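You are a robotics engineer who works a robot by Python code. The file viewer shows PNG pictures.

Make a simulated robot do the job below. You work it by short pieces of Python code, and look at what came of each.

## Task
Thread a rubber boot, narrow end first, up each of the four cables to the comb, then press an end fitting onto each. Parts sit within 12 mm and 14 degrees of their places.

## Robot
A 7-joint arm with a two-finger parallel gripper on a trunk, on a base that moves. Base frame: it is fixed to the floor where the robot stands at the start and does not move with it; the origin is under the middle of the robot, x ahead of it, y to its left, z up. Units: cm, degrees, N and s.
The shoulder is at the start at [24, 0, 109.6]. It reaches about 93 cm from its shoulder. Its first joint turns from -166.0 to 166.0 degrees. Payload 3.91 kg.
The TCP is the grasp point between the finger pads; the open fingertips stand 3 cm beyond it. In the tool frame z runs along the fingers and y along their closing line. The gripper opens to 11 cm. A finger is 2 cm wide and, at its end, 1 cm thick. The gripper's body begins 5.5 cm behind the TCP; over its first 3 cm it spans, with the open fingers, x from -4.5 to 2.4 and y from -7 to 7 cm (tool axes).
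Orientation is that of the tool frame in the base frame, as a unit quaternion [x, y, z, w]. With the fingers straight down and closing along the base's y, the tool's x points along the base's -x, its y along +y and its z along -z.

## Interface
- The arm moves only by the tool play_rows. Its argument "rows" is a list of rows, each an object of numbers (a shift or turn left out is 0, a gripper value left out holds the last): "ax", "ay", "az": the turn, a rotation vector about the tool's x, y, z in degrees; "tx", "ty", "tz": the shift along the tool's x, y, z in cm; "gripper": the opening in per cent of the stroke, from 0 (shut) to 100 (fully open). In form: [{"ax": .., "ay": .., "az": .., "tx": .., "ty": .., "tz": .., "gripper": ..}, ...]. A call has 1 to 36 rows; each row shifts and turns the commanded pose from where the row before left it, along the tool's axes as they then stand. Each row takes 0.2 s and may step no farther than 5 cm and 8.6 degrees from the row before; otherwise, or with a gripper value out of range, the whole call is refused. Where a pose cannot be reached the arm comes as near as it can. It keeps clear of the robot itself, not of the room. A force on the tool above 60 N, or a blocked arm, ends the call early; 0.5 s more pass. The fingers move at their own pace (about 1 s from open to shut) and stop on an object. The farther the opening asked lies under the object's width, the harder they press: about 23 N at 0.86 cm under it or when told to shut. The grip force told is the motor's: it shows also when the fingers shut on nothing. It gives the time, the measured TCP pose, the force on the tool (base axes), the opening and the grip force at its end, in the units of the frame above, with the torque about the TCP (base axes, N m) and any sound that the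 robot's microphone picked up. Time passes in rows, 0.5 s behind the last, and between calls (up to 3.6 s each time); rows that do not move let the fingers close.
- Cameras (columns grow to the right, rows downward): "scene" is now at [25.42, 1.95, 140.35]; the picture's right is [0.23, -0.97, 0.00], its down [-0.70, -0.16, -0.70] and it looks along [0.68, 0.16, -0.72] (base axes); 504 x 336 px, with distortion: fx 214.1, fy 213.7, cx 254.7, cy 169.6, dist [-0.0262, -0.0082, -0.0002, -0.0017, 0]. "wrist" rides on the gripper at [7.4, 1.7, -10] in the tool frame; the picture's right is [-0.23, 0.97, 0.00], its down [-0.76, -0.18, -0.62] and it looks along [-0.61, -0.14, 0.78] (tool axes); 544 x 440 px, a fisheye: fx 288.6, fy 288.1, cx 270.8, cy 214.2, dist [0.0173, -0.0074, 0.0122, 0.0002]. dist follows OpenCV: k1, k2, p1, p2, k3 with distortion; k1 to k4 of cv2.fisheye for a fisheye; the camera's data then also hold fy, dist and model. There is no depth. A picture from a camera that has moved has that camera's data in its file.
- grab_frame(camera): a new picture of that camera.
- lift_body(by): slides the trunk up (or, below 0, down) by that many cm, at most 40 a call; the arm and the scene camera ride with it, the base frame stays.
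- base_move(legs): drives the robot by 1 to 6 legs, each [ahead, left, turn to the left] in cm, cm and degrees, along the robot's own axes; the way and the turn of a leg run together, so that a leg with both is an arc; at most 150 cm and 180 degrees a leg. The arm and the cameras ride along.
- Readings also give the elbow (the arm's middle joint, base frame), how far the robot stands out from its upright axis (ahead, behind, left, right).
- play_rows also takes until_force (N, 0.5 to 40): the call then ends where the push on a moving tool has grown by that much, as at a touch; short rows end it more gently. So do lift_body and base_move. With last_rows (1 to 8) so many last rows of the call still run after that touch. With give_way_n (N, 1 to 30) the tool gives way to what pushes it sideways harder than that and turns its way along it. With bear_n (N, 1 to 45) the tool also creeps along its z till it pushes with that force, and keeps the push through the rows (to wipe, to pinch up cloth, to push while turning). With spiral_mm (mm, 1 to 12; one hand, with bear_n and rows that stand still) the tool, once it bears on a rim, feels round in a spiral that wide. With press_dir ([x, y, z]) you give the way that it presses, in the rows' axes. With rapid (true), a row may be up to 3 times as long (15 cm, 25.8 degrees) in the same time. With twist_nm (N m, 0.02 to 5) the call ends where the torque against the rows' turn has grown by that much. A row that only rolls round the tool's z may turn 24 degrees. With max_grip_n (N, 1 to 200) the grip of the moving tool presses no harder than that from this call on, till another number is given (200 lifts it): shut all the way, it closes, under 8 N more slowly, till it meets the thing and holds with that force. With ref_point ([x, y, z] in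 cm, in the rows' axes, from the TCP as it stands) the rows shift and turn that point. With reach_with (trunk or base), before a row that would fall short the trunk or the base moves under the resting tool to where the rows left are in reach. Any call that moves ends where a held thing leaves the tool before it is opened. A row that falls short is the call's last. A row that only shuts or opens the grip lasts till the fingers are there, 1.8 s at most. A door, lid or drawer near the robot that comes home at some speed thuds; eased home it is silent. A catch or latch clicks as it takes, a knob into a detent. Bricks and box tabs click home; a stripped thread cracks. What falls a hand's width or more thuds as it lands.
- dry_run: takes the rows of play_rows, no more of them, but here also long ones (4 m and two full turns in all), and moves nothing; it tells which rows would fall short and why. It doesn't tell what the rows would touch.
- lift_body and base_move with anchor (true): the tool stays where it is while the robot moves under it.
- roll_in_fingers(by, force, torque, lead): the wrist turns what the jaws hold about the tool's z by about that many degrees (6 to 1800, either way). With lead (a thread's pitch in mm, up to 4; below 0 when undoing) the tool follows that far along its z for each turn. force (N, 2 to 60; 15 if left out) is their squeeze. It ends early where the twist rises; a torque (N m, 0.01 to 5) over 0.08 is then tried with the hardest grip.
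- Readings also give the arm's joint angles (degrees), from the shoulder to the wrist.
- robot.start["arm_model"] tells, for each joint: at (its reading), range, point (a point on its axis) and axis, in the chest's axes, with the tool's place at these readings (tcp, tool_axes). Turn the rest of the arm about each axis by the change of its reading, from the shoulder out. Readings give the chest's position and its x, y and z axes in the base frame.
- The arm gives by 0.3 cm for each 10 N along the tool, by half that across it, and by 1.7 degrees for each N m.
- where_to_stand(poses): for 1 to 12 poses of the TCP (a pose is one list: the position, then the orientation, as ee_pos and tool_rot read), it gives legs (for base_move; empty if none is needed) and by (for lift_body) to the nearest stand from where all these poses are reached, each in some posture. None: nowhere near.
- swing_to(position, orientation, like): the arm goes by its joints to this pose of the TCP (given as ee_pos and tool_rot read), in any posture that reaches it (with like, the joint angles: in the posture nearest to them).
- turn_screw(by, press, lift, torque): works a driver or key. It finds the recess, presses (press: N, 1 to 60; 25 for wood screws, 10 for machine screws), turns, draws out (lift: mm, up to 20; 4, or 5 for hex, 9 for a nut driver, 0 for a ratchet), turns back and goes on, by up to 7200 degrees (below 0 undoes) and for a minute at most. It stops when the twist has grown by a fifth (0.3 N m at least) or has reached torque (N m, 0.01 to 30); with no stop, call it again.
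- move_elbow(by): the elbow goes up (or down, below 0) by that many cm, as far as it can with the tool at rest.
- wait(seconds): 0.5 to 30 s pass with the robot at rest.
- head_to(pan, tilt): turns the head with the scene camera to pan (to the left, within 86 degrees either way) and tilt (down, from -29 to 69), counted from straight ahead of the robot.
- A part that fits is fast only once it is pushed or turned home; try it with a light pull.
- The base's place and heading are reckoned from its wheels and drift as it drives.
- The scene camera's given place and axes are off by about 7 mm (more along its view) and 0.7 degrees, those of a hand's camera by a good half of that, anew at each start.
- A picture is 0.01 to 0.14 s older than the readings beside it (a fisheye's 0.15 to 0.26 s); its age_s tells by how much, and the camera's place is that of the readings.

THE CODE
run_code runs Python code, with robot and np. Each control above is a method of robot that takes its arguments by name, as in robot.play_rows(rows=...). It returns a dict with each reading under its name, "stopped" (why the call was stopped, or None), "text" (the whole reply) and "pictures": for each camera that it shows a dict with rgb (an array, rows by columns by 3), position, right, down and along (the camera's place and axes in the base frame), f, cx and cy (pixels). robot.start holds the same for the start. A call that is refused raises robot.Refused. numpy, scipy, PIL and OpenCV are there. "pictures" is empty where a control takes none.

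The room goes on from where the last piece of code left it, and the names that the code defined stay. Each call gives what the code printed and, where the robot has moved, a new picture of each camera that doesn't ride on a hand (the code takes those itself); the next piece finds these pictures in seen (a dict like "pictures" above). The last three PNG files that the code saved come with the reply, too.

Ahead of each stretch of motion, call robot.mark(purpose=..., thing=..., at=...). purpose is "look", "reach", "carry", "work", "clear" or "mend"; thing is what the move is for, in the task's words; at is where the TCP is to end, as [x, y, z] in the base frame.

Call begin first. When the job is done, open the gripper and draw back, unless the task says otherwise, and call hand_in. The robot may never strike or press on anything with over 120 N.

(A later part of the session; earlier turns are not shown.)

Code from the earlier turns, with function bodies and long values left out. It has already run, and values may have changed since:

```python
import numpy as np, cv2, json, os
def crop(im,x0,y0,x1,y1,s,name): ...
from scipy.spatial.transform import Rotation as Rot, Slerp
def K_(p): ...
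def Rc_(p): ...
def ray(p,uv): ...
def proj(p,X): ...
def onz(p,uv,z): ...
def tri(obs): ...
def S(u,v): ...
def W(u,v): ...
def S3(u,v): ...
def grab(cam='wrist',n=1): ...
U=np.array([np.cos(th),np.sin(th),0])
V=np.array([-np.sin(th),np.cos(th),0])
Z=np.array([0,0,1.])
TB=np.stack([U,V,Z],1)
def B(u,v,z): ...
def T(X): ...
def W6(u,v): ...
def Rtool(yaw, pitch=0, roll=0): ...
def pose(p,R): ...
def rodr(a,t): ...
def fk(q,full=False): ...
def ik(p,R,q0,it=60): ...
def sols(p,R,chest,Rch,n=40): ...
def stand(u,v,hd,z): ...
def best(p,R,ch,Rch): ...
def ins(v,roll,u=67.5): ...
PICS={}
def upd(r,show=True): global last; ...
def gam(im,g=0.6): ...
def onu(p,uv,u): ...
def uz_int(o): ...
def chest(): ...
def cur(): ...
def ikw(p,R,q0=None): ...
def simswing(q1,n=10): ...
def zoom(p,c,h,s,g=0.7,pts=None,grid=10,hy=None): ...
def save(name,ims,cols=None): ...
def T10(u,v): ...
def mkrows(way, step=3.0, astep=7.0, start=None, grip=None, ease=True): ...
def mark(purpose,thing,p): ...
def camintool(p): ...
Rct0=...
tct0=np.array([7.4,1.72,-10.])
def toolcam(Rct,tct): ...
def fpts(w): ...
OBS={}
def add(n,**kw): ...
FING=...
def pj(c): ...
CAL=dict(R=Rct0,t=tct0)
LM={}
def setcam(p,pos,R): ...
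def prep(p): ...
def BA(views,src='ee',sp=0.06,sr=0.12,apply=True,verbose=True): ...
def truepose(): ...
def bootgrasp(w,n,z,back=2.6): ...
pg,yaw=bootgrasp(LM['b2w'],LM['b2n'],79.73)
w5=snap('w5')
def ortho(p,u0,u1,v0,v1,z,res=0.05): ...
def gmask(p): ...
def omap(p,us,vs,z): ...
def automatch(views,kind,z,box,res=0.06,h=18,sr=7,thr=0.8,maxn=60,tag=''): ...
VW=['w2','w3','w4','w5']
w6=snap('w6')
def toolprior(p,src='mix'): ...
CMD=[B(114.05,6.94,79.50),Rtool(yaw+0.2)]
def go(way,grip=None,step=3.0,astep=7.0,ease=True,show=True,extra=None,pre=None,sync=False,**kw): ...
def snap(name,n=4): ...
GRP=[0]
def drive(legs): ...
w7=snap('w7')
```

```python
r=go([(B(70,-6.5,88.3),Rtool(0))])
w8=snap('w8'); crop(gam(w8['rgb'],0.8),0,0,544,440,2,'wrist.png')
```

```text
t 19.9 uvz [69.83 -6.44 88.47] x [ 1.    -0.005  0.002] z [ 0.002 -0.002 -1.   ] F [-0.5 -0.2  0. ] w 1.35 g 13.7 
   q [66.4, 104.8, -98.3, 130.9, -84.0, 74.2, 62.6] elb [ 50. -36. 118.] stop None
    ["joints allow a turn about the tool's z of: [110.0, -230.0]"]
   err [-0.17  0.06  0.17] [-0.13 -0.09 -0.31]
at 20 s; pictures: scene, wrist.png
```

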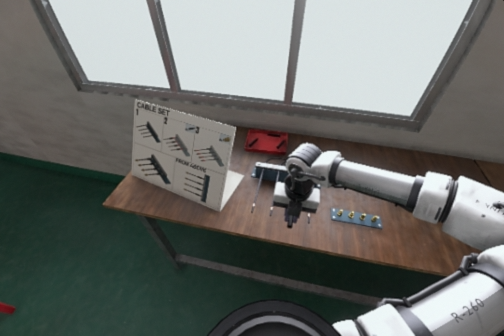

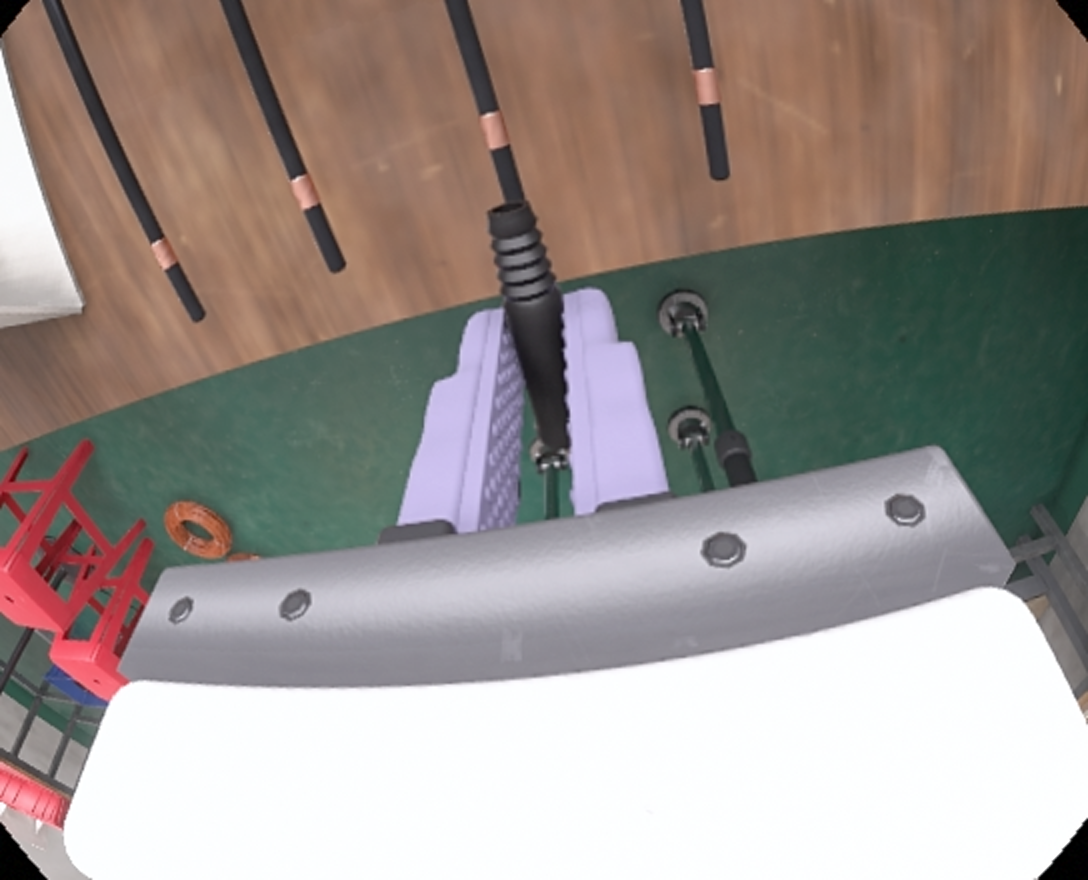

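```python
from scipy.ndimage import gaussian_filter1d as gf
def nrm(a): return np.array(a,float)/np.linalg.norm(a)
def samp(p,X):
    sh=X.shape[:-1]; m=proj(p,X.reshape(-1,3)).reshape(sh+(2,)).astype(np.float32); return cv2.remap(p['f32'],m[...,0],m[...,1],cv2.INTER_CUBIC)
def axframe(p,X,a):
    c=p['position']-X; n=nrm(c-a*(a@c)); return n,np.cross(a,n)
def edge(x,y,sign,lo,hi,sg=2):
    d=sign*gf(y,sg,order=1); m=(x>=lo)&(x<=hi); i=np.where(m)[0][d[m].argmax()]; j=i;k=i
    while j>0 and d[j-1]>0.5*d[i]: j-=1
    while k<len(d)-1 and d[k+1]>0.5*d[i]: k+=1
    w=d[j:k+1]-0.5*d[i]; return (x[j:k+1]@w)/w.sum()
def lateral(p,X,a,s0,s1,r=0.27,tol=0.25):
    n,b=axframe(p,X,a); s=np.arange(s0,s1,0.03);t=np.arange(-r-tol-0.3,r+tol+0.3,0.01)
    I=samp(p,X+s[:,None,None]*a+t[None,:,None]*b)[...,0].mean(0)
    e0=edge(t,I,-1,-r-tol,-r+tol);e1=edge(t,I,1,r-tol,r+tol); return (e0+e1)/2,e1-e0
def ferrule(p,X,a=U,show=False,both=True):
    X=X.copy()
    for it in range(3):
        n,b=axframe(p,X,a); l1,d1=lateral(p,X,a,0.7,1.6); l0,d0=lateral(p,X,a,-1.6,-0.7) if both else (l1,d1); X=X+b*(l0+l1)/2
        s=np.arange(-3.5,1.5,0.01);t=np.arange(-0.08,0.081,0.02); I=samp(p,X+0.29*n+s[:,None,None]*a+t[None,:,None]*b)[...,0].mean(1)
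        e0=edge(s,I,1,-1,0);e1=edge(s,I,-1,0,1); et=edge(s,I,-1,-3.3,-1.5); X=X+a*(e0+e1)/2
    if show: print('  dia %.3f %.3f len %.3f tip %.3f slope %.3f'%(d0,d1,e1-e0,et,(l1-l0)/2.3))
    return proj(p,X)
def BA(views,sp=0.06,sr=0.12,apply=True,verbose=False,quiet=False):
    names=[n for n in OBS if sum(v in views for v in OBS[n])>=2]
    vi=[];li=[];uv=[];sg=[]
    for j,n in enumerate(names):
        for v,o in OBS[n].items():
            if v in views: vi.append(views.index(v));li.append(j);uv.append(o);sg.append(0.25 if n[0] in 'TF' else 0.45)
    vi,li,uv,sg=map(np.array,(vi,li,uv,sg))
    X0=np.array([tri([(PICS[v],o) for v,o in OBS[n].items() if v in views])[0] for n in names])
    tb=np.array([j for j,n in enumerate(names) if 'table' in n],int)
    for j in tb:
        v=[v for v in OBS[names[j]] if v in views][0]; X0[j]=onz(PICS[v],OBS[names[j]][v],CAL.get('zt',76))
    pr=[toolprior(PICS[v]) for v in views]; P0=np.array([a for a,b in pr]);R0=np.array([b for a,b in pr]); nv=len(views)
    gs=sorted(set(PICS[v]['grp'] for v in views)); gi=np.array([gs.index(PICS[v]['grp']) for v in views]); ng=len(gs); o1=10+6*nv;o2=o1+4*ng; C=B(80,-5,0)
    gsig=np.array([[1e-3]*4 if g==0 else [1,1,1,0.1] for g in gs])
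    def unpack(x):
        Rct=Rct0@Rot.from_rotvec(np.radians(x[:3])).as_matrix(); tct=tct0+x[3:6]
        d=x[10:o1].reshape(nv,6); g=x[o1:o2].reshape(ng,4); Rg=Rot.from_rotvec(np.radians(g[:,:1])*Z).as_matrix()
        Rt=Rg[gi]@Rot.from_rotvec(np.radians(d[:,:3])).as_matrix()@R0; Pt=np.einsum('nij,nj->ni',Rg[gi],P0+d[:,3:]-C)+C+g[gi,1:]
        return Rct,tct,d,g,Rg,Rt,Pt,x[o2:].reshape(-1,3)
    def res(x):
        Rct,tct,d,g,Rg,Rt,Pt,X=unpack(x); Rc=Rt@Rct;Pc=Pt+Rt@tct
        r=(pj(np.einsum('ni,nij->nj',X[li]-Pc[vi],Rc[vi]))-uv)/sg[:,None]; r=r/(1+(r/2.5)**2)**0.25
        F=np.array([[sx*(1+x[7]),s*(w/2+x[6]),3+x[8]] for w,s,sx,_ in FING]); rf=(pj((F-tct)@Rct)-np.array([f[3] for f in FING]))/0.5
        return np.r_[r.ravel(),(X[tb,2]-x[9])/0.01,rf.ravel(),x[:3]/0.6,x[3:6]/0.4,x[6]/0.1,x[7]/0.05,x[8]/0.05,(d[:,:3]/sr).ravel(),(d[:,3:]/sp).ravel(),(g/gsig).ravel()]
    rl=np.r_[np.repeat(li,2),tb]
    import scipy.sparse as sps, scipy.sparse.linalg as spl
    x=np.r_[np.zeros(o2),X0.ravel()]; x[9]=76; x[:3]=np.degrees(Rot.from_matrix(Rct0.T@CAL['R']).as_rotvec()); x[3:6]=CAL['t']-tct0
    for it in range(25):
        r=res(x); J=np.zeros((len(r),len(x)))
        for k in range(o2):
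            y=x.copy();y[k]+=1e-5;J[:,k]=(res(y)-r)/1e-5
        for k in range(3):
            y=x.copy();y[o2+k::3]+=1e-5;J[np.arange(len(rl)),o2+3*rl+k]=((res(y)-r)/1e-5)[:len(rl)]
        J=sps.csr_matrix(J); dx=-spl.spsolve((J.T@J+1e-4*sps.eye(len(x))).tocsc(),J.T@r); al=min([1,.7,.5,.25,.1],key=lambda al:(res(x+al*dx)**2).sum()); x=x+al*dx
        if np.abs(dx).max()<1e-3: break
    r=res(x); Rct,tct,d,g,Rg,Rt,Pt,X=unpack(x)
    print('cost',round((r**2).sum()/2,1),'n',len(uv),'cal',x[:10].round(3),'rms',round(np.sqrt(np.mean((r[:2*len(uv)].reshape(-1,2)*sg[:,None])**2)),3),'grp',g[-1,0].round(2),T(g[-1,1:]).round(2))
    if not quiet:
        for i in range(max(0,nv-4),nv): print('  ',views[i],np.r_[T(d[i,:3]),T(d[i,3:])].round(2),T(Pt[i]).round(2))
    if apply:
        CAL.update(R=Rct,t=tct,zt=x[9]); CAL['G']={gg:(Rg[k],C+g[k,1:]-Rg[k]@C) for k,gg in enumerate(gs)}
        for i,v in enumerate(views): setcam(PICS[v],Pt[i]+Rt[i]@tct,Rt[i]@Rct); PICS[v]['P']=Pt[i];PICS[v]['Rt']=Rt[i]
        LM.update(dict(zip(names,X)))
    if verbose: print({n:T(x).round(2).tolist() for n,x in zip(names,X) if n[0]!='T'})
for n,v,uv in [('F3','w7',W(777,354)),('F4','w7',W(905,330)),('F1','w8',W(164,254)),('F2','w8',W(305,192)),('F3','w8',W(494,131)),('F4','w8',W(706,87))]:
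    add(n,**{v:ferrule(PICS[v],onz(PICS[v],uv,82.3),show=True)})
add('fitBL',w7=W(1012,112)); add('fitFL',w7=W(1008,170),w3=(487.7,175.6))
VW=['w2','w3','w4','w5','w7','w8']; BA(VW,quiet=True)
G=automatch(['w2','w3','w7','w8'],'table',CAL['zt'],(66,95,-35,20),tag='a',h=14)
BA(VW,verbose=True)
```

```text
dia 0.567 0.531 len 1.060 tip -2.617 slope -0.004
  dia 0.582 0.554 len 1.074 tip -2.410 slope -0.000
  dia 0.569 0.557 len 1.004 tip -2.760 slope -0.002
  dia 0.570 0.554 len 1.007 tip -2.758 slope -0.002
  dia 0.578 0.567 len 1.014 tip -3.185 slope -0.002
  dia 0.579 0.552 len 0.996 tip -2.742 slope -0.001
cost 34.8 n 106 cal [-0.507 -0.661  0.178 -0.168  0.107 -0.14   0.1   -0.011  0.002 76.045] rms 0.157 grp 0.01 [-0.12  0.04  0.  ]
table 29 {'w2': 9, 'w3': 11, 'w7': 25, 'w8': 17}
cost 55.1 n 168 cal [-0.545 -0.707  0.162 -0.164  0.123 -0.132  0.1   -0.011  0.002 76.036] rms 0.154 grp -0.14 [-0.02 -0.15 -0.05]
   w4 [-0.01  0.    0.04  0.02  0.03 -0.05] [113.37   7.24  85.57]
   w5 [-0.03  0.02  0.02  0.03 -0.02  0.1 ] [114.07   6.92  79.6 ]
   w7 [ 0.09  0.07 -0.05  0.02  0.01 -0.01] [80.86  1.69 91.03]
   w8 [ 0.03 -0.02  0.05 -0.02 -0.01 -0.01] [69.79 -6.65 88.36]
{'cR': [92.89, -14.47, 83.65], 'cM': [92.9, -3.46, 83.6], 'cL': [92.84, 7.51, 83.57], 'baseR1': [96.67, -16.59, 76.77], 'baseR2': [92.81, -16.59, 76.75], 'baseL1': [96.63, 9.56, 76.88], 'fitBL': [82.47, -21.82, 76.76], 'b1n': [116.06, 12.9, 76.93], 'b1w': [109.96, 15.09, 77.18], 'b2n': [117.58, 6.11, 76.97], 'b2w': [111.22, 7.31, 77.18], 'b3w': [111.45, 2.24, 77.08], 'b4n': [120.38, 8.81, 77.11], 'sp1': [118.57, 8.92, 76.43], 'sp2': [111.44, 5.09, 76.28], 'b3n': [117.49, 0.01, 76.91], 'sp3': [117.07, -3.92, 76.16], 'F3': [74.75, -6.48, 82.03], 'F4': [74.76, -12.48, 82.03], 'fitFL': [79.51, -21.77, 76.82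]}
at 20 s; pictures: none, as the robot has not moved
```

```python
def cablept(views,X,a=U):
    X=X.copy()
    for it in range(2):
        A=[a];b_=[a@X]
        for v in views:
            p=PICS[v]; n,b=axframe(p,X,a); l,d=lateral(p,X,a,-0.6,0.6); Y=X+l*b; n,b=axframe(p,Y,a); A.append(b);b_.append(b@Y)
        X=np.linalg.lstsq(np.array(A),np.array(b_),rcond=None)[0]
    return X
for k in ('F3','F4'):
    print(k,[T(cablept(['w7','w8'],LM[k]+s*U)).round(2) for s in (-1.8,1.5)],T(cablept(['w7','w2'],LM[k]+10*U)).round(2),T(cablept(['w7','w2'],LM[k]+13*U)).round(2))
def intool(p,X): return p['Rt'].T@(X-p['P'])
print(intool(w5,LM['b2n']),intool(w5,LM['b2w']))
def tview(p):
    q=toolcam(CAL['R'],CAL['t']); q['f32']=p['f32']; return q
m=onz(tview(w8),(254.2,103.6),intool(w5,LM['b2n'])[2]); print(m)
def ring(c,a,r,n=24):
    a=nrm(a); e1=nrm(np.cross(a,[0.1,0.9,0.3]));e2=np.cross(a,e1); t=np.linspace(0,2*np.pi,n,endpoint=False); return c+r*(np.outer(np.cos(t),e1)+np.outer(np.sin(t),e2))
ab=nrm([1,0,0.025])
pts=proj(tview(w8),np.r_[ring(m,ab,0.48),ring(m-6.47*ab,ab,0.75)])
save('b.png',[zoom(p,(265,160),35,7,g=0.55,hy=72,pts=pts) for p in (w6,w7,w8)])
```

```text
F3 [array([72.95, -6.48, 82.04]), array([76.25, -6.48, 82.02])] [84.75 -6.48 82.06] [87.75 -6.48 82.03]
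F4 [array([ 72.96, -12.48,  82.03]), array([ 76.26, -12.48,  82.03])] [ 84.76 -12.46  82.05] [ 87.76 -12.47  82.04]
[3.584 0.156 2.641] [-2.885  0.112  2.42 ]
[3.593 0.084 2.641]
at 20 s; pictures: b.png
```

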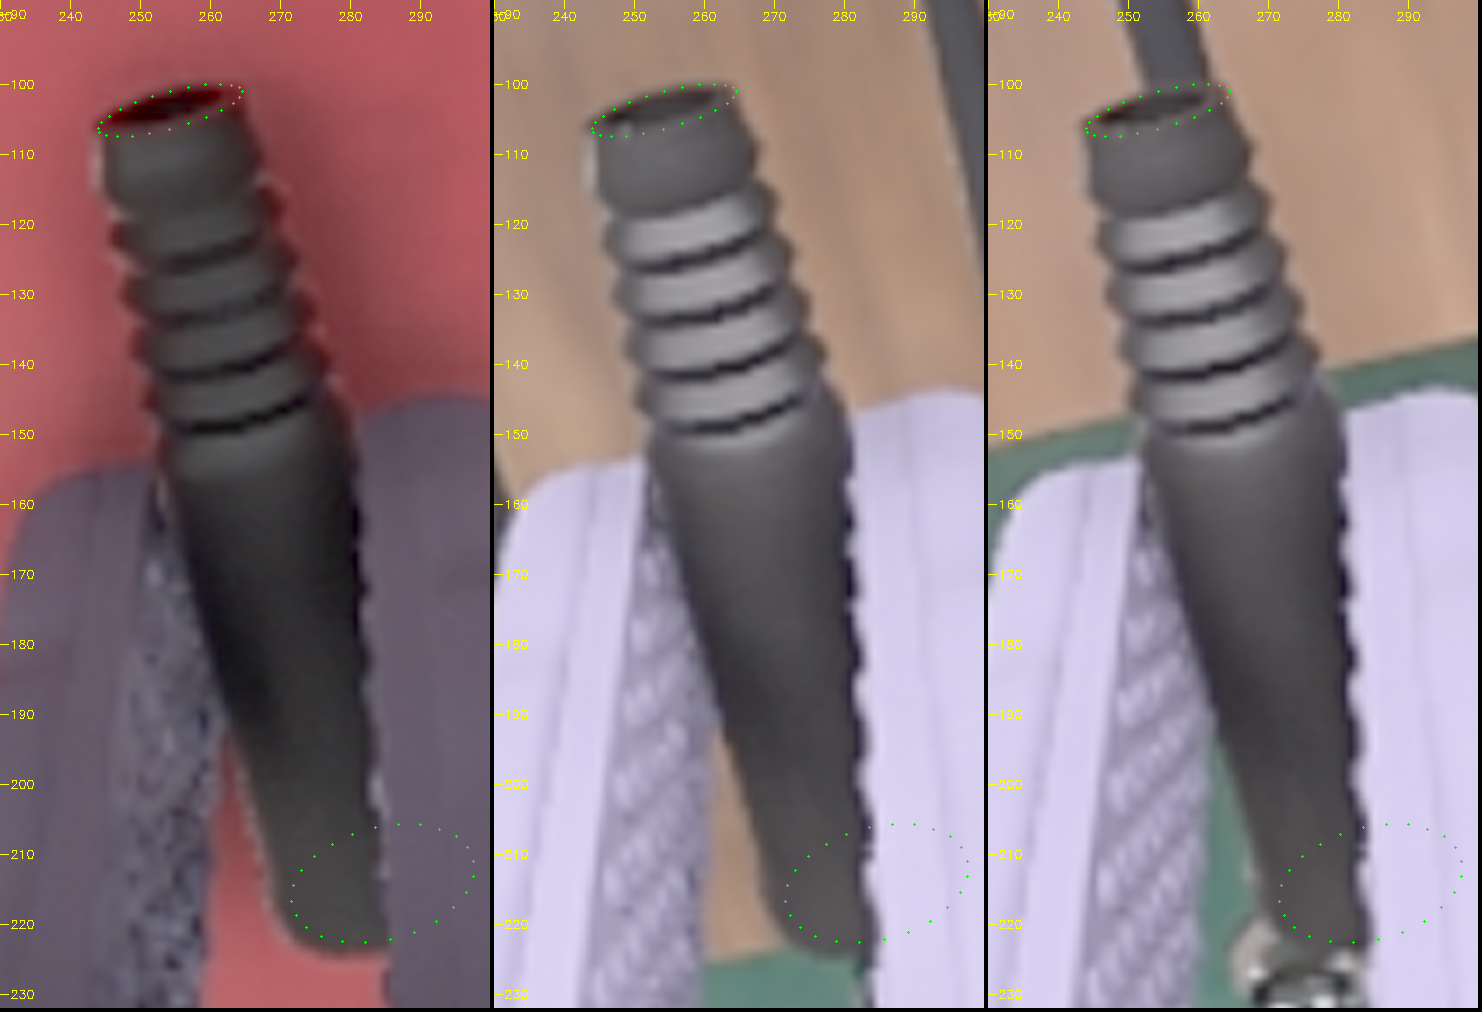

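```python
def axispt(views,X,a,r,hs=0.5):
    X=X.copy();ds=[]
    for it in range(2):
        A=[a];b_=[a@X];ds=[]
        for v in views:
            p=PICS[v]; n,b=axframe(p,X,a); l,d=lateral(p,X,a,-hs,hs,r=r,tol=0.3); Y=X+l*b; n,b=axframe(p,Y,a); wt=15/np.linalg.norm(p['position']-X); A.append(b*wt);b_.append(b@Y*wt);ds.append(round(d,2))
        X=np.linalg.lstsq(np.array(A),np.array(b_),rcond=None)[0]
    return X,ds,(np.array(A)@X-b_)[1:]
for k,vs in (('b1',['w2','w3']),('b2',['w2','w3','w4','w5']),('b3',['w3','w4','w5'])):
    a=nrm(LM[k+'n']-LM[k+'w'])
    for s,r_ in ((0.7,0.52),(1.6,0.57),(3.1,0.67),(4.3,0.68),(5.5,0.68)):
        try:
            X,ds,e=axispt(vs,LM[k+'n']-s*a,a,r_); print(k,s,T(X).round(2),ds,e.round(2))
        except Exception as ex: print(ex)
```

```text
b1 0.7 [115.4   13.14  76.96] [np.float64(1.05), np.float64(1.05)] [-0.  0.]
b1 1.6 [114.55  13.41  77.01] [np.float64(1.17), np.float64(1.13)] [0. 0.]
b1 3.1 [113.15  13.95  77.04] [np.float64(1.37), np.float64(1.37)] [-0. -0.]
b1 4.3 [112.01  14.35  77.1 ] [np.float64(1.37), np.float64(1.36)] [-0. -0.]
b1 5.5 [110.9   14.8   77.08] [np.float64(1.34), np.float64(1.39)] [0. 0.]
b2 0.7 [116.89   6.26  76.93] [np.float64(1.11), np.float64(1.06), np.float64(1.05), np.float64(1.04)] [ 0. -0.  0. -0.]
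b2 1.6 [116.01   6.42  77.  ] [np.float64(1.21), np.float64(1.17), np.float64(1.17), np.float64(1.2)] [ 0. -0. -0.  0.]
b2 3.1 [114.53   6.69  77.07] [np.float64(1.38), np.float64(1.36), np.float64(1.34), np.float64(1.36)] [ 0. -0. -0.  0.]
b2 4.3 [113.35   6.9   77.12] [np.float64(1.37), np.float64(1.38), np.float64(1.37), np.float64(1.35)] [ 0.  0.  0. -0.]
b2 5.5 [112.17   7.13  77.14] [np.float64(1.38), np.float64(1.42), np.float64(1.42), np.float64(1.37)] [-0.  0.  0. -0.]
b3 0.7 [116.84   0.27  76.96] [np.float64(1.04), np.float64(1.04), np.float64(1.02)] [-0.    0.01 -0.  ]
b3 1.6 [115.99   0.58  77.02] [np.float64(1.17), np.float64(1.15), np.float64(1.17)] [-0.01  0.02 -0.01]
b3 3.1 [114.59   1.11  77.06] [np.float64(1.37), np.float64(1.35), np.float64(1.36)] [-0.    0.01 -0.  ]
b3 4.3 [113.47   1.53  77.09] [np.float64(1.37), np.float64(1.38), np.float64(1.38)] [-0.  0. -0.]
b3 5.5 [112.34   1.95  77.12] [np.float64(1.39), np.float64(1.42), np.float64(1.41)] [-0.  0. -0.]
at 20 s; pictures: none, as the robot has not moved
```

```python
def w2o(p,R):
    Rg,tg=CAL['G'][GRP[0]]; return Rg.T@(p-tg),Rg.T@R
def align(R0,a_t,d):
    a=R0@a_t; ax=np.cross(a,d); return Rot.from_rotvec(nrm(ax)*np.arctan2(np.linalg.norm(ax),a@d)).as_matrix()@R0
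mo=onz(tview(w8),(254.2,103.6),2.68); ab=nrm([1,0.01,0.04])
Ri=align(Rtool(0),ab,U); tip=LM['F4']-2.7*U
tgt=w2o(tip-1.0*U-Ri@mo,Ri); mark('carry','rubber boot',tgt[0])
r=go([tgt],step=2.0)
w9=snap('w9'); crop(gam(w9['rgb'],0.8),0,0,544,440,2,'wrist.png')
LM['F2']=LM['F3']+6*V;LM['F1']=LM['F3']+12*V
for k in ('F1','F2','F3','F4'): add(k,w9=ferrule(w9,LM[k],show=True))
VW+=['w9']; G=automatch(['w7','w8','w9'],'table',CAL['zt'],(66,85,-35,20),tag='b',h=14); BA(VW)
print({k:T(LM[k]).round(2) for k in ('F1','F2','F3','F4')}); print('mouth',T(w9['P']+w9['Rt']@mo),'axis',T(w9['Rt']@ab))
save('b.png',zoom(w9,(250,70),45,7,g=0.6,hy=70,pts=proj(tview(w9),[mo+s*ab for s in np.arange(-2,5,.5)])))
```

```text
t 22.0 uvz [ 67.35 -12.42  84.58] x [0.999 0.009 0.043] z [ 0.043  0.001 -0.999] F [ 0.3 -0.1  0. ] w 1.35 g 13.8 
   q [77.2, 103.1, -104.2, 135.2, -92.7, 69.3, 56.3] elb [ 44. -39. 117.] stop None
    ["joints allow a turn about the tool's z of: [110.0, -220.0]"]
   err [-0.06 -0.1  -0.04] [ 0.07 -0.16 -0.21]
code23:12: RuntimeWarning: invalid value encountered in scalar divide
  w=d[j:k+1]-0.5*d[i]; return (x[j:k+1]@w)/w.sum()
  dia nan nan len nan tip nan slope nan
  dia 0.583 0.572 len 1.005 tip -2.792 slope -0.002
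  dia 0.587 0.572 len 0.998 tip -2.799 slope -0.002
  dia 0.595 0.586 len 1.002 tip -2.801 slope -0.004
table 31 {'w7': 19, 'w8': 28, 'w9': 20}
code23:58: MatrixRankWarning: Matrix is exactly singular
  J=sps.csr_matrix(J); dx=-spl.spsolve((J.T@J+1e-4*sps.eye(len(x))).tocsc(),J.T@r); al=min([1,.7,.5,.25,.1],key=lambda al:(res(x+al*dx)**2).sum()); x=x+al*dx
cost nan n 241 cal [nan nan nan nan nan nan nan nan nan nan] rms nan grp nan [nan nan nan]
   w5 [nan nan nan nan nan nan] [nan nan nan]
   w7 [nan nan nan nan nan nan] [nan nan nan]
   w8 [nan nan nan nan nan nan] [nan nan nan]
   w9 [nan nan nan nan nan nan] [nan nan nan]
{'F1': array([nan, nan, nan]), 'F2': array([nan, nan, nan]), 'F3': array([nan, nan, nan]), 'F4': array([nan, nan, nan])}
mouth [nan nan nan] axis [nan nan nan]
Traceback (most recent call last):
  File "code26", line 15, in <module>
    save('b.png',zoom(w9,(250,70),45,7,g=0.6,hy=70,pts=proj(tview(w9),[mo+s*ab for s in np.arange(-2,5,.5)])))
                                                       ~~~~^^^^^^^^^^^^^^^^^^^^^^^^^^^^^^^^^^^^^^^^^^^^^^^^^
  File "code2", line 23, in proj
    X=np.array(X,float).reshape(-1,3); c=(X-p['position'])@Rc_(p)
                                                           ~~~^^^
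  File "code2", line 7, in Rc_
    M=np.stack([p['right'],p['down'],p['along']],1); u,s,vt=np.linalg.svd(M); return u@vt
                                                            ~~~~~~~~~~~~~^^^
numpy.linalg.LinAlgError: SVD did not converge
at 22 s; pictures: scene, wrist.png
```

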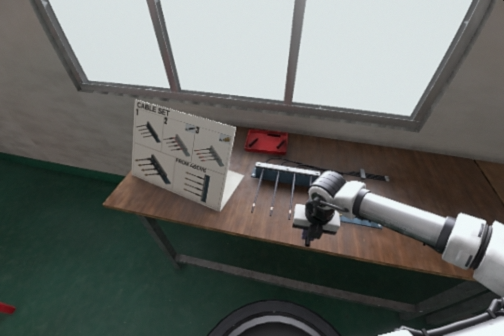

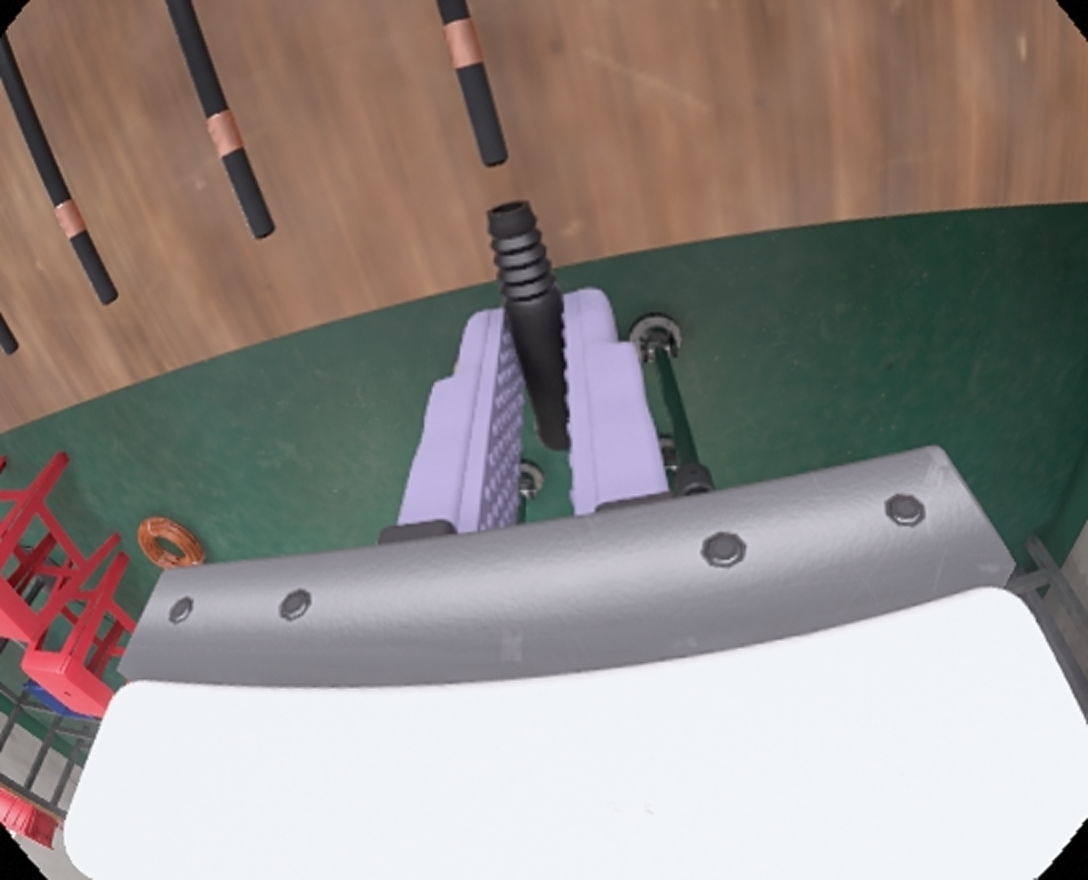

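```python
del OBS['F1']['w9']
CAL.update(R=Rct0@Rot.from_rotvec(np.radians([-0.545,-0.707,0.162])).as_matrix(),t=tct0+[-0.164,0.123,-0.132],zt=76.036)
for v in VW:
    p=PICS[v];P,R=toolprior(p); p['P']=P;p['Rt']=R; setcam(p,P+R@CAL['t'],R@CAL['R'])
def add(n,**kw):
    OBS.setdefault(n,{}).update({k:np.array(v,float) for k,v in kw.items() if np.all(np.isfinite(v))})
BA(VW)
print({k:T(LM[k]).round(2) for k in ('F2','F3','F4')}); print('mouth',T(w9['P']+w9['Rt']@mo),'axis',T(w9['Rt']@ab))
a=nrm(LM['b2n']-LM['b2w']); print([intool(w5,axispt(['w2','w3','w4','w5'],LM['b2n']-s*a,a,r_)[0]) for s,r_ in ((0.7,0.52),(1.6,0.57),(3.1,.68),(5.5,.68))])
save('b.png',zoom(w9,(250,70),45,7,g=0.6,hy=70,pts=proj(tview(w9),[mo+s*ab for s in np.arange(-2,5,.5)])))
```

```text
cost 75.9 n 239 cal [-0.586 -0.693  0.121 -0.155  0.123 -0.126  0.099 -0.01   0.001 76.032] rms 0.147 grp -0.12 [-0.02 -0.16 -0.04]
   w5 [-0.05  0.02  0.01  0.02 -0.01  0.1 ] [114.07   6.92  79.6 ]
   w7 [ 0.13  0.12 -0.07  0.04 -0.01 -0.  ] [80.88  1.65 91.04]
   w8 [ 0.06 -0.    0.05 -0.01 -0.04 -0.02] [69.79 -6.69 88.37]
   w9 [ 0.   -0.02  0.07 -0.03  0.05  0.  ] [ 67.19 -12.49  84.53]
{'F2': array([74.74, -0.51, 82.03]), 'F3': array([74.74, -6.52, 82.03]), 'F4': array([ 74.76, -12.52,  82.02])}
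mouth [ 70.883 -12.536  82.01 ] axis [ 1.    -0.003  0.003]
[array([2.882, 0.128, 2.675]), array([1.984, 0.133, 2.605]), array([0.485, 0.132, 2.534]), array([-1.913,  0.124,  2.453])]
at 22 s; pictures: b.png
```

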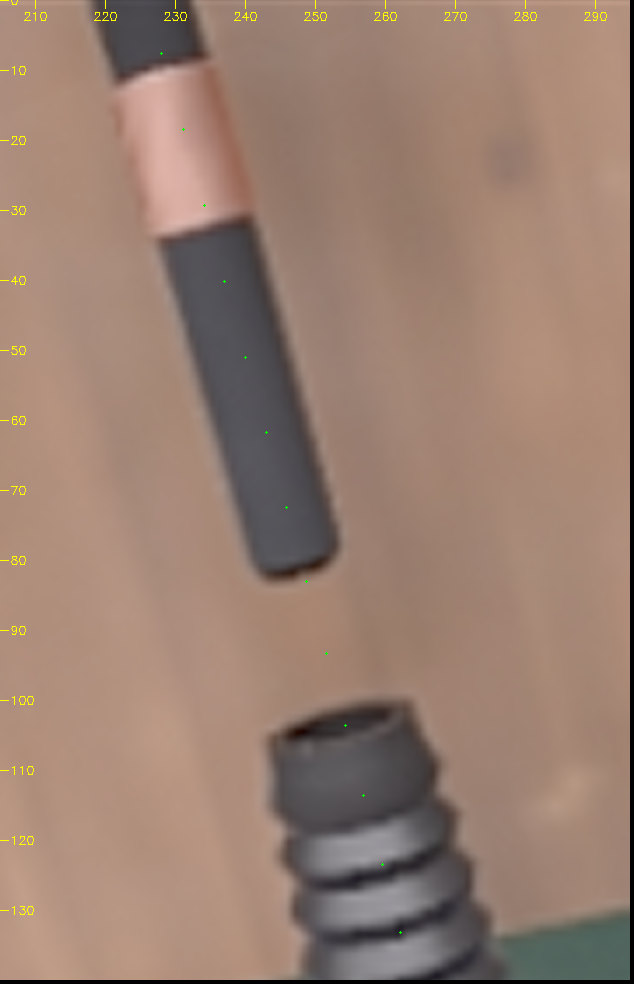

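```python
def Uo(): return CAL['G'][GRP[0]][0].T@U
mark('work','rubber boot',CMD[0]+21*U)
r=go([(CMD[0]+2.4*Uo()+B(0,0.02,0.02),CMD[1])],step=0.35,until_force=3)
w10=snap('w10'); save('b.png',zoom(w10,(250,70),45,7,g=0.6,hy=70,pts=proj(tview(w10),[mo+s*ab for s in np.arange(-2,5,.5)])))
```

```text
t 23.7 uvz [ 68.19 -12.32  84.7 ] x [0.999 0.009 0.043] z [ 0.043  0.001 -0.999] F [ 0.1  0.5 -0.3] w 1.35 g 13.1 
   q [75.9, 103.0, -104.1, 133.4, -92.1, 69.6, 55.7] elb [ 45. -38. 117.] stop stopped in row 6: the force on the tool changed by as much as was asked; the commanded pose now lies on the row's line, as far along as the tool got
    ["joints allow a turn about the tool's z of: [110.0, -220.0]", "stopped in row 6: the force on the tool changed by as much as was asked; the commanded pose now lies on the row's line, as far along as the tool got"]
   err [-1.61 -0.03  0.06] [ 0.07 -0.16 -0.21]
at 24 s; pictures: scene, b.png
```

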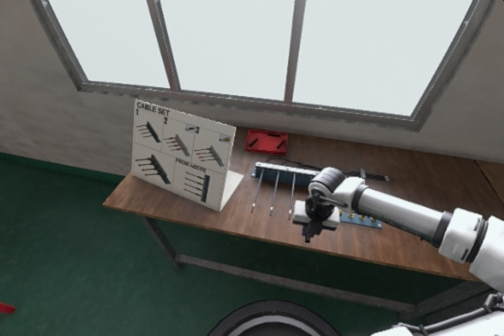

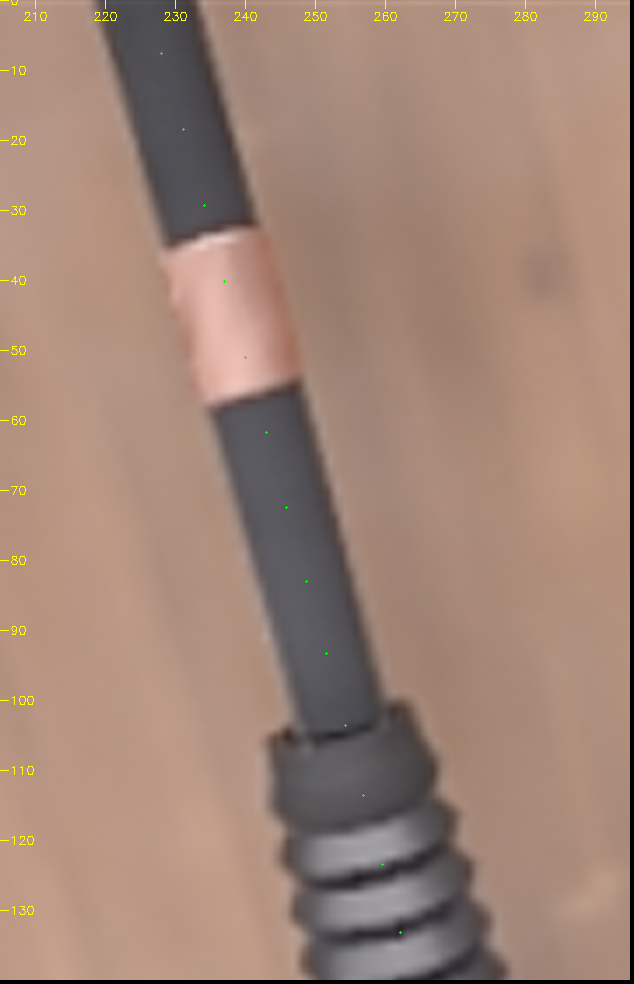

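```python
for k in ('F2','F3'): add(k,w10=ferrule(w10,LM[k],show=True))
VW+=['w10']; G=automatch(['w7','w8','w9','w10'],'table',CAL['zt'],(66,85,-35,20),tag='b',h=14); BA(VW)
print(ferrule(w10,LM['F4'],show=True),proj(w10,LM['F4']))
print('mouth',T(w10['P']+w10['Rt']@mo),'axis',T(w10['Rt']@ab),'F4',T(LM['F4']))
wa=grab('wrist',16); w10['f32']=wa['f32']
def stretch(p,lo,hi):
    q=dict(p); q['f32']=np.clip((p['f32']-lo)/(hi-lo),0,1)*255; return q
save('b.png',[zoom(stretch(w9,10,110),(252,95),20,16,g=0.8,hy=24,grid=5),zoom(stretch(w10,10,110),(252,95),20,16,g=0.8,hy=24,grid=5,pts=proj(w10,ring(LM['F4']-2.8*U,U,0.22)))])
print(last['text'])
```

```text
dia 0.576 0.565 len 1.015 tip -2.785 slope -0.002
  dia 0.582 0.568 len 0.991 tip -2.789 slope -0.002
table 37 {'w7': 17, 'w8': 30, 'w9': 25, 'w10': 25}
cost 78.9 n 271 cal [-0.59  -0.7    0.141 -0.152  0.124 -0.128  0.101 -0.01   0.002 76.032] rms 0.14 grp -0.1 [-0.01 -0.14 -0.04]
   w7 [ 0.11  0.1  -0.09  0.02 -0.01 -0.01] [80.87  1.67 91.04]
   w8 [ 0.05 -0.01  0.02 -0.03 -0.03 -0.01] [69.79 -6.68 88.38]
   w9 [-0.    0.02  0.06 -0.06  0.05  0.01] [ 67.18 -12.47  84.54]
   w10 [ 0.01 -0.01  0.03  0.07 -0.   -0.01] [ 68.25 -12.4   84.64]
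  dia 0.601 0.587 len 1.017 tip -2.841 slope 0.001
[238.172  44.603] [239.485  44.137]
mouth [ 71.948 -12.45   82.117] axis [ 1.    -0.003  0.004] F4 [ 74.75  -12.503  82.026]
time: 23.7
ee_pos: [68.58, 9.95, 84.7]
tool_rot: [0.986, 0.165, 0.021, -0.004]
force: [-0.1, 0.5, -0.3]
moment: [0.01, 0.01, 0.0]
width: 1.35
gripper_force: 13.1
joint angles: [75.9, 103.0, -104.1, 133.4, -92.1, 69.6, 55.7]
elbow: [55.07, -21.89, 116.92]
joints allow a turn about the tool's z of: [110.0, -220.0]
trunk travel left (down, up): [-61.1, 7.1]
robot x, y, heading: [10.08, -1.8, 18.1]
stands out: [68.4, 34.0, 34.0, 40.9]
chest position: [23.82, 2.88, 109.53]
chest axes: [[0.9506, 0.3105, -0.0001], [-0.3105, 0.9506, 0.0], [0.0001, 0.0, 1.0]]
head pan, tilt: [13.0, 45.8]
stopped in row 6: the force on the tool changed by as much as was asked; the commanded pose now lies on the row's line, as far along as the tool got
at 24 s; pictures: b.png
```

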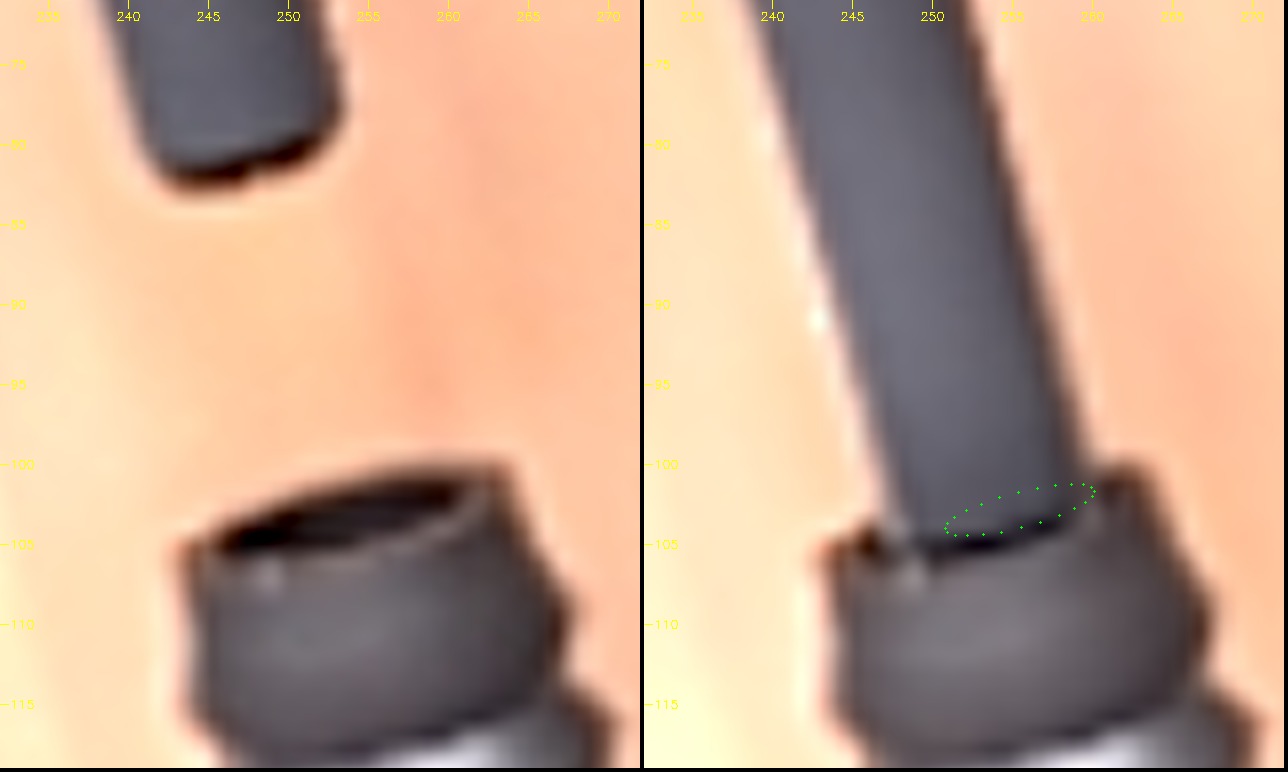

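```python
CMD[1]=tgt[1]
r=go([(CMD[0]+1.2*Uo()+B(0,-0.03,-0.07),CMD[1])],step=0.15,until_force=7)
w11=snap('w11'); save('b.png',[zoom(p,(250,70),45,7,g=0.6,hy=70,pts=proj(tview(p),[mo+s*ab for s in np.arange(-2,5,.5)])) for p in (w10,w11)])
```

```text
t 26.2 uvz [ 69.45 -12.41  84.67] x [0.999 0.009 0.041] z [ 0.041  0.004 -0.999] F [-1.1 -1.  -0.1] w 1.35 g 13.8 
   q [74.5, 102.6, -104.1, 131.2, -91.6, 69.7, 54.9] elb [ 46. -38. 117.] stop None
    ["joints allow a turn about the tool's z of: [120.0, -220.0]"]
   err [ 0.06 -0.06  0.04] [ 0.2  -0.06 -0.21]
at 26 s; pictures: scene, b.png
```

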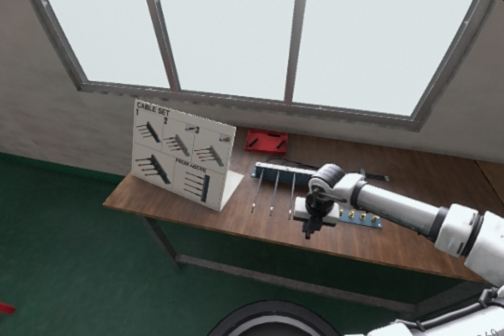

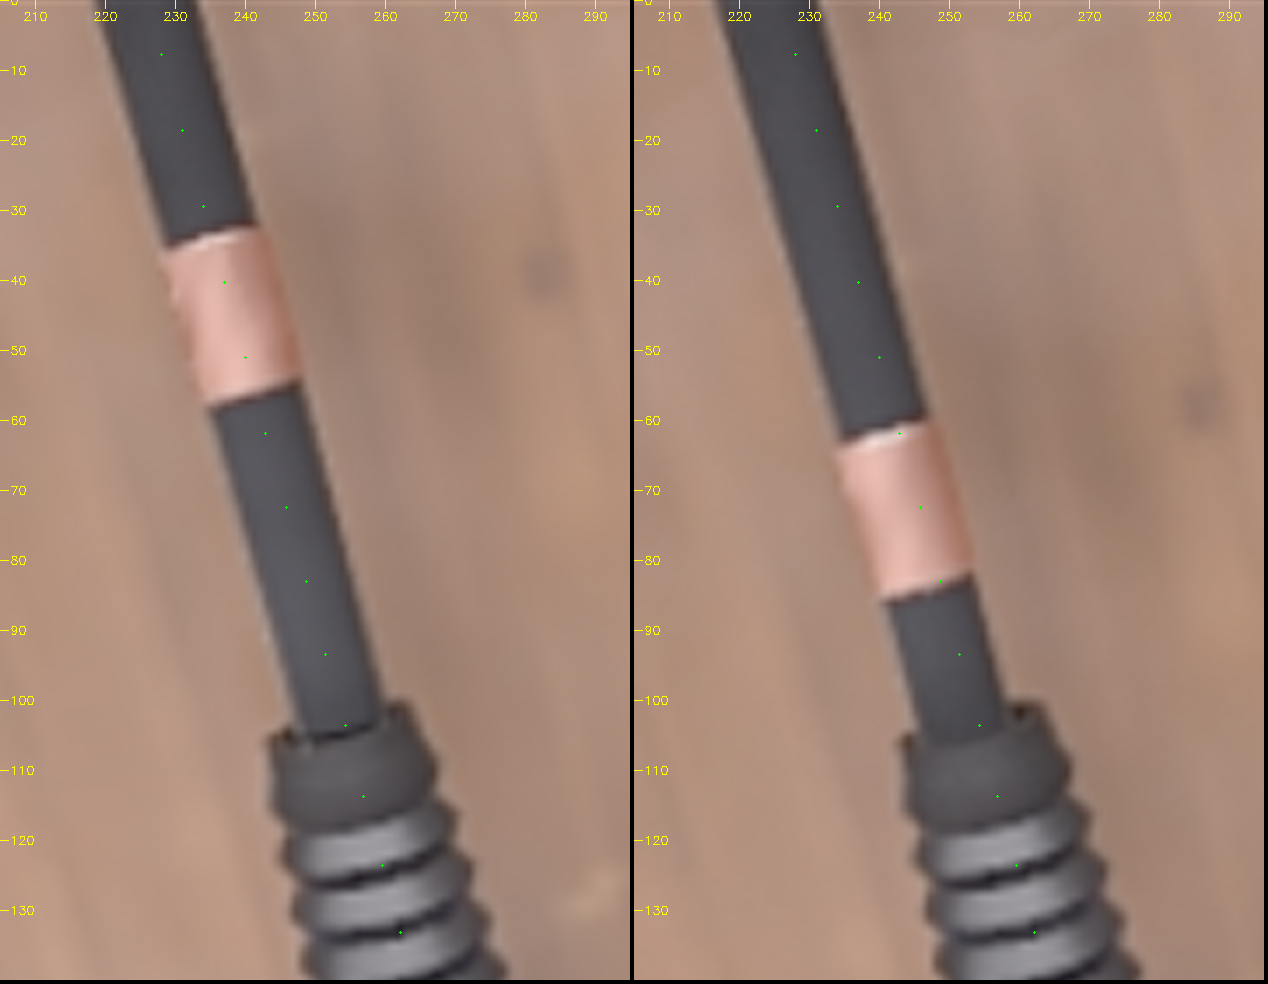

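```python
t2=w2o(B(90.6,-12.49,82.04)-Ri@mo,Ri)
r=go([t2],step=0.6,until_force=8)
w12=snap('w12'); crop(gam(w12['rgb'],0.7),0,0,544,440,2,'wrist.png')
```

```text
t 34.5 uvz [ 87.15 -12.35  84.64] x [0.999 0.009 0.043] z [ 0.043  0.001 -0.999] F [ 0.9  0.5 -1.3] w 1.35 g 14.3 
   q [54.1, 97.8, -103.9, 96.0, -85.0, 73.6, 39.6] elb [ 57. -32. 114.] stop None
    ["joints allow a turn about the tool's z of: [130.0, -210.0]"]
   err [ 0.22 -0.06  0.02] [ 0.07 -0.16 -0.17]
at 34 s; pictures: scene, wrist.png
```

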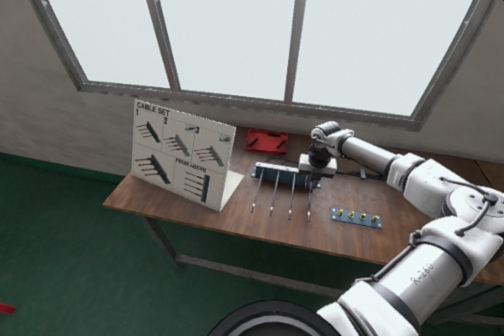

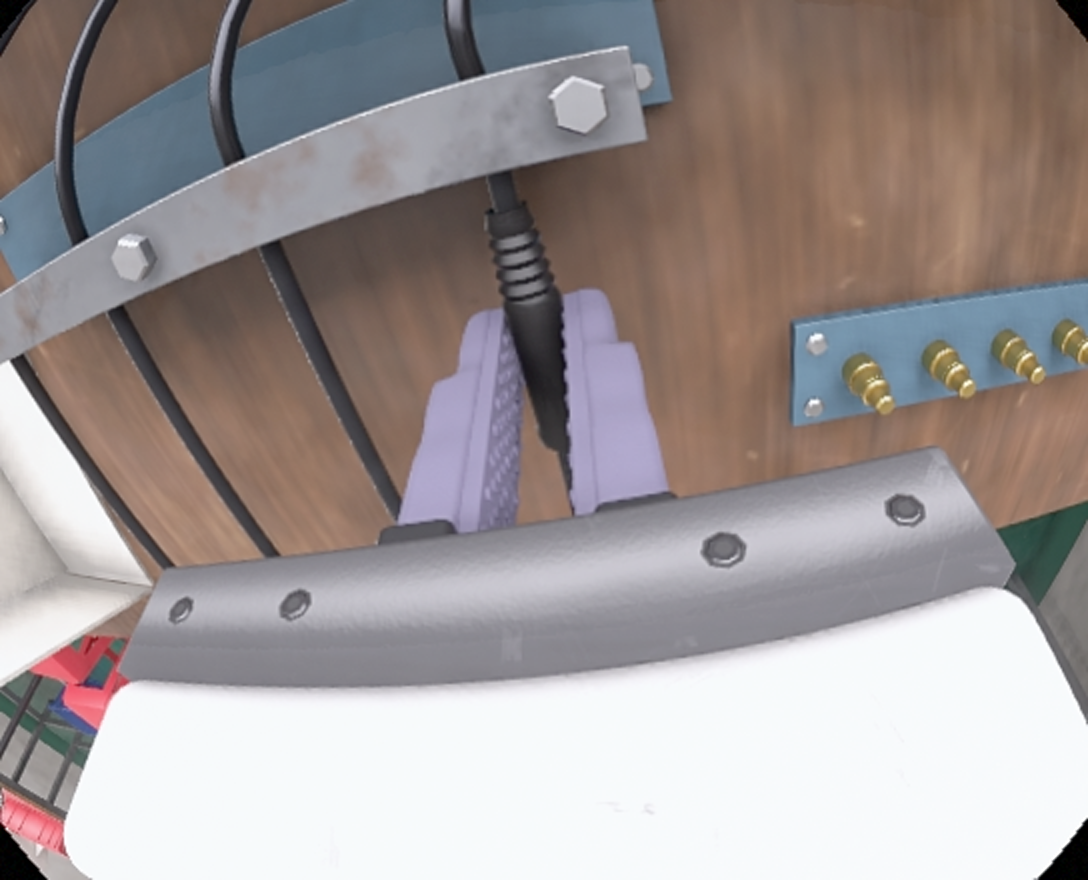

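```python
print(T(onz(w12,W(500,172),83.3)),T(onz(w12,W(470,78),83.3)),T(onz(w12,W(578,105),83.65)),T(w12['P']+w12['Rt']@mo))
r=go([(CMD[0]+1.8*Uo(),CMD[1])],step=0.2,until_force=4)
w13=snap('w13'); print(T(w13['P']+w13['Rt']@mo)); save('b.png',[zoom(p,(260,130),50,5,g=0.6,hy=100) for p in (w12,w13)])
```

```text
[ 91.851 -12.585  83.3  ] [ 93.872 -12.506  83.3  ] [ 92.88  -14.391  83.65 ] [ 90.778 -12.41   82.109]
t 36.2 uvz [ 87.71 -12.3   84.68] x [0.999 0.009 0.036] z [ 0.036  0.    -0.999] F [ 0.5 -0.5 -0.5] w 1.35 g 13.9 
   q [53.1, 97.7, -103.9, 94.4, -84.6, 74.1, 39.0] elb [ 58. -32. 114.] stop stopped in row 6: the force on the tool changed by as much as was asked; the commanded pose now lies on the row's line, as far along as the tool got
    ["joints allow a turn about the tool's z of: [130.0, -210.0]", "stopped in row 6: the force on the tool changed by as much as was asked; the commanded pose now lies on the row's line, as far along as the tool got"]
   err [-1.02 -0.01  0.06] [ 0.01  0.2  -0.17]
[ 91.34  -12.344  82.067]
at 36 s; pictures: scene, b.png
```

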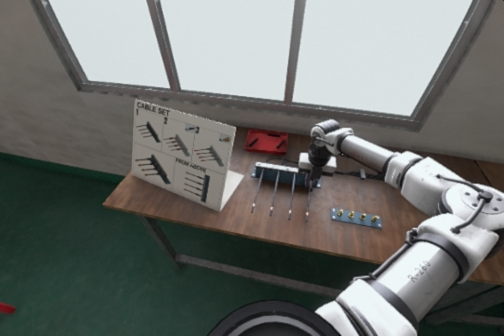

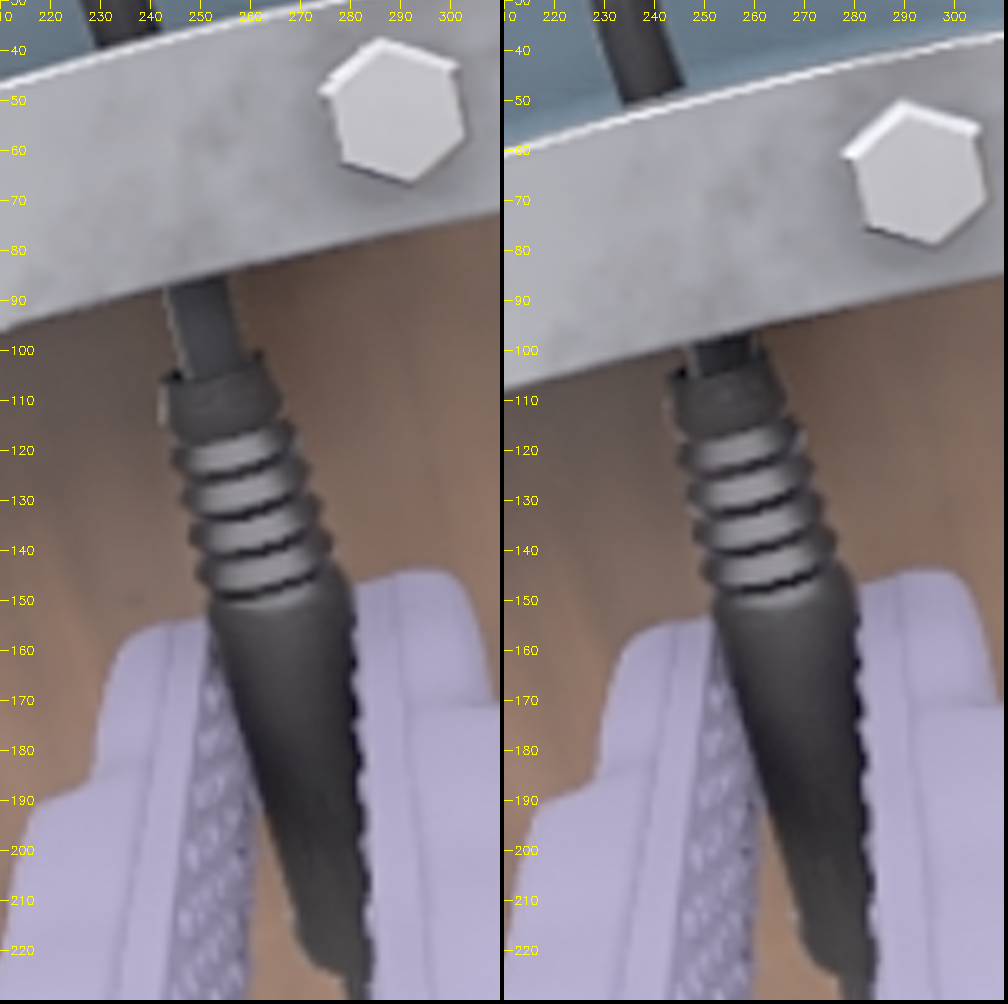

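```python
CMD[1]=t2[1]
r=go([(CMD[0]+0.9*Uo()+B(0,-0.08,-0.03),CMD[1])],step=0.12,until_force=8)
w14=snap('w14'); print(T(w14['P']+w14['Rt']@mo)); save('b.png',[zoom(p,(260,130),50,5,g=0.6,hy=100) for p in (w13,w14)])
```

```text
t 38.6 uvz [ 88.27 -12.43  84.62] x [0.999 0.011 0.039] z [ 0.039  0.002 -0.999] F [-1.6  0.5  1.5] w 1.35 g 13.5 
   q [52.5, 97.4, -103.9, 93.1, -84.4, 74.2, 38.3] elb [ 58. -31. 113.] stop stopped in row 9: the force on the tool changed by as much as was asked; the commanded pose now lies on the row's line, as far along as the tool got
    ["joints allow a turn about the tool's z of: [130.0, -210.0]", "stopped in row 9: the force on the tool changed by as much as was asked; the commanded pose now lies on the row's line, as far along as the tool got"]
   err [-0.34 -0.06 -0.03] [ 0.1   0.07 -0.06]
[ 91.878 -12.404  82.071]
at 39 s; pictures: scene, b.png
```

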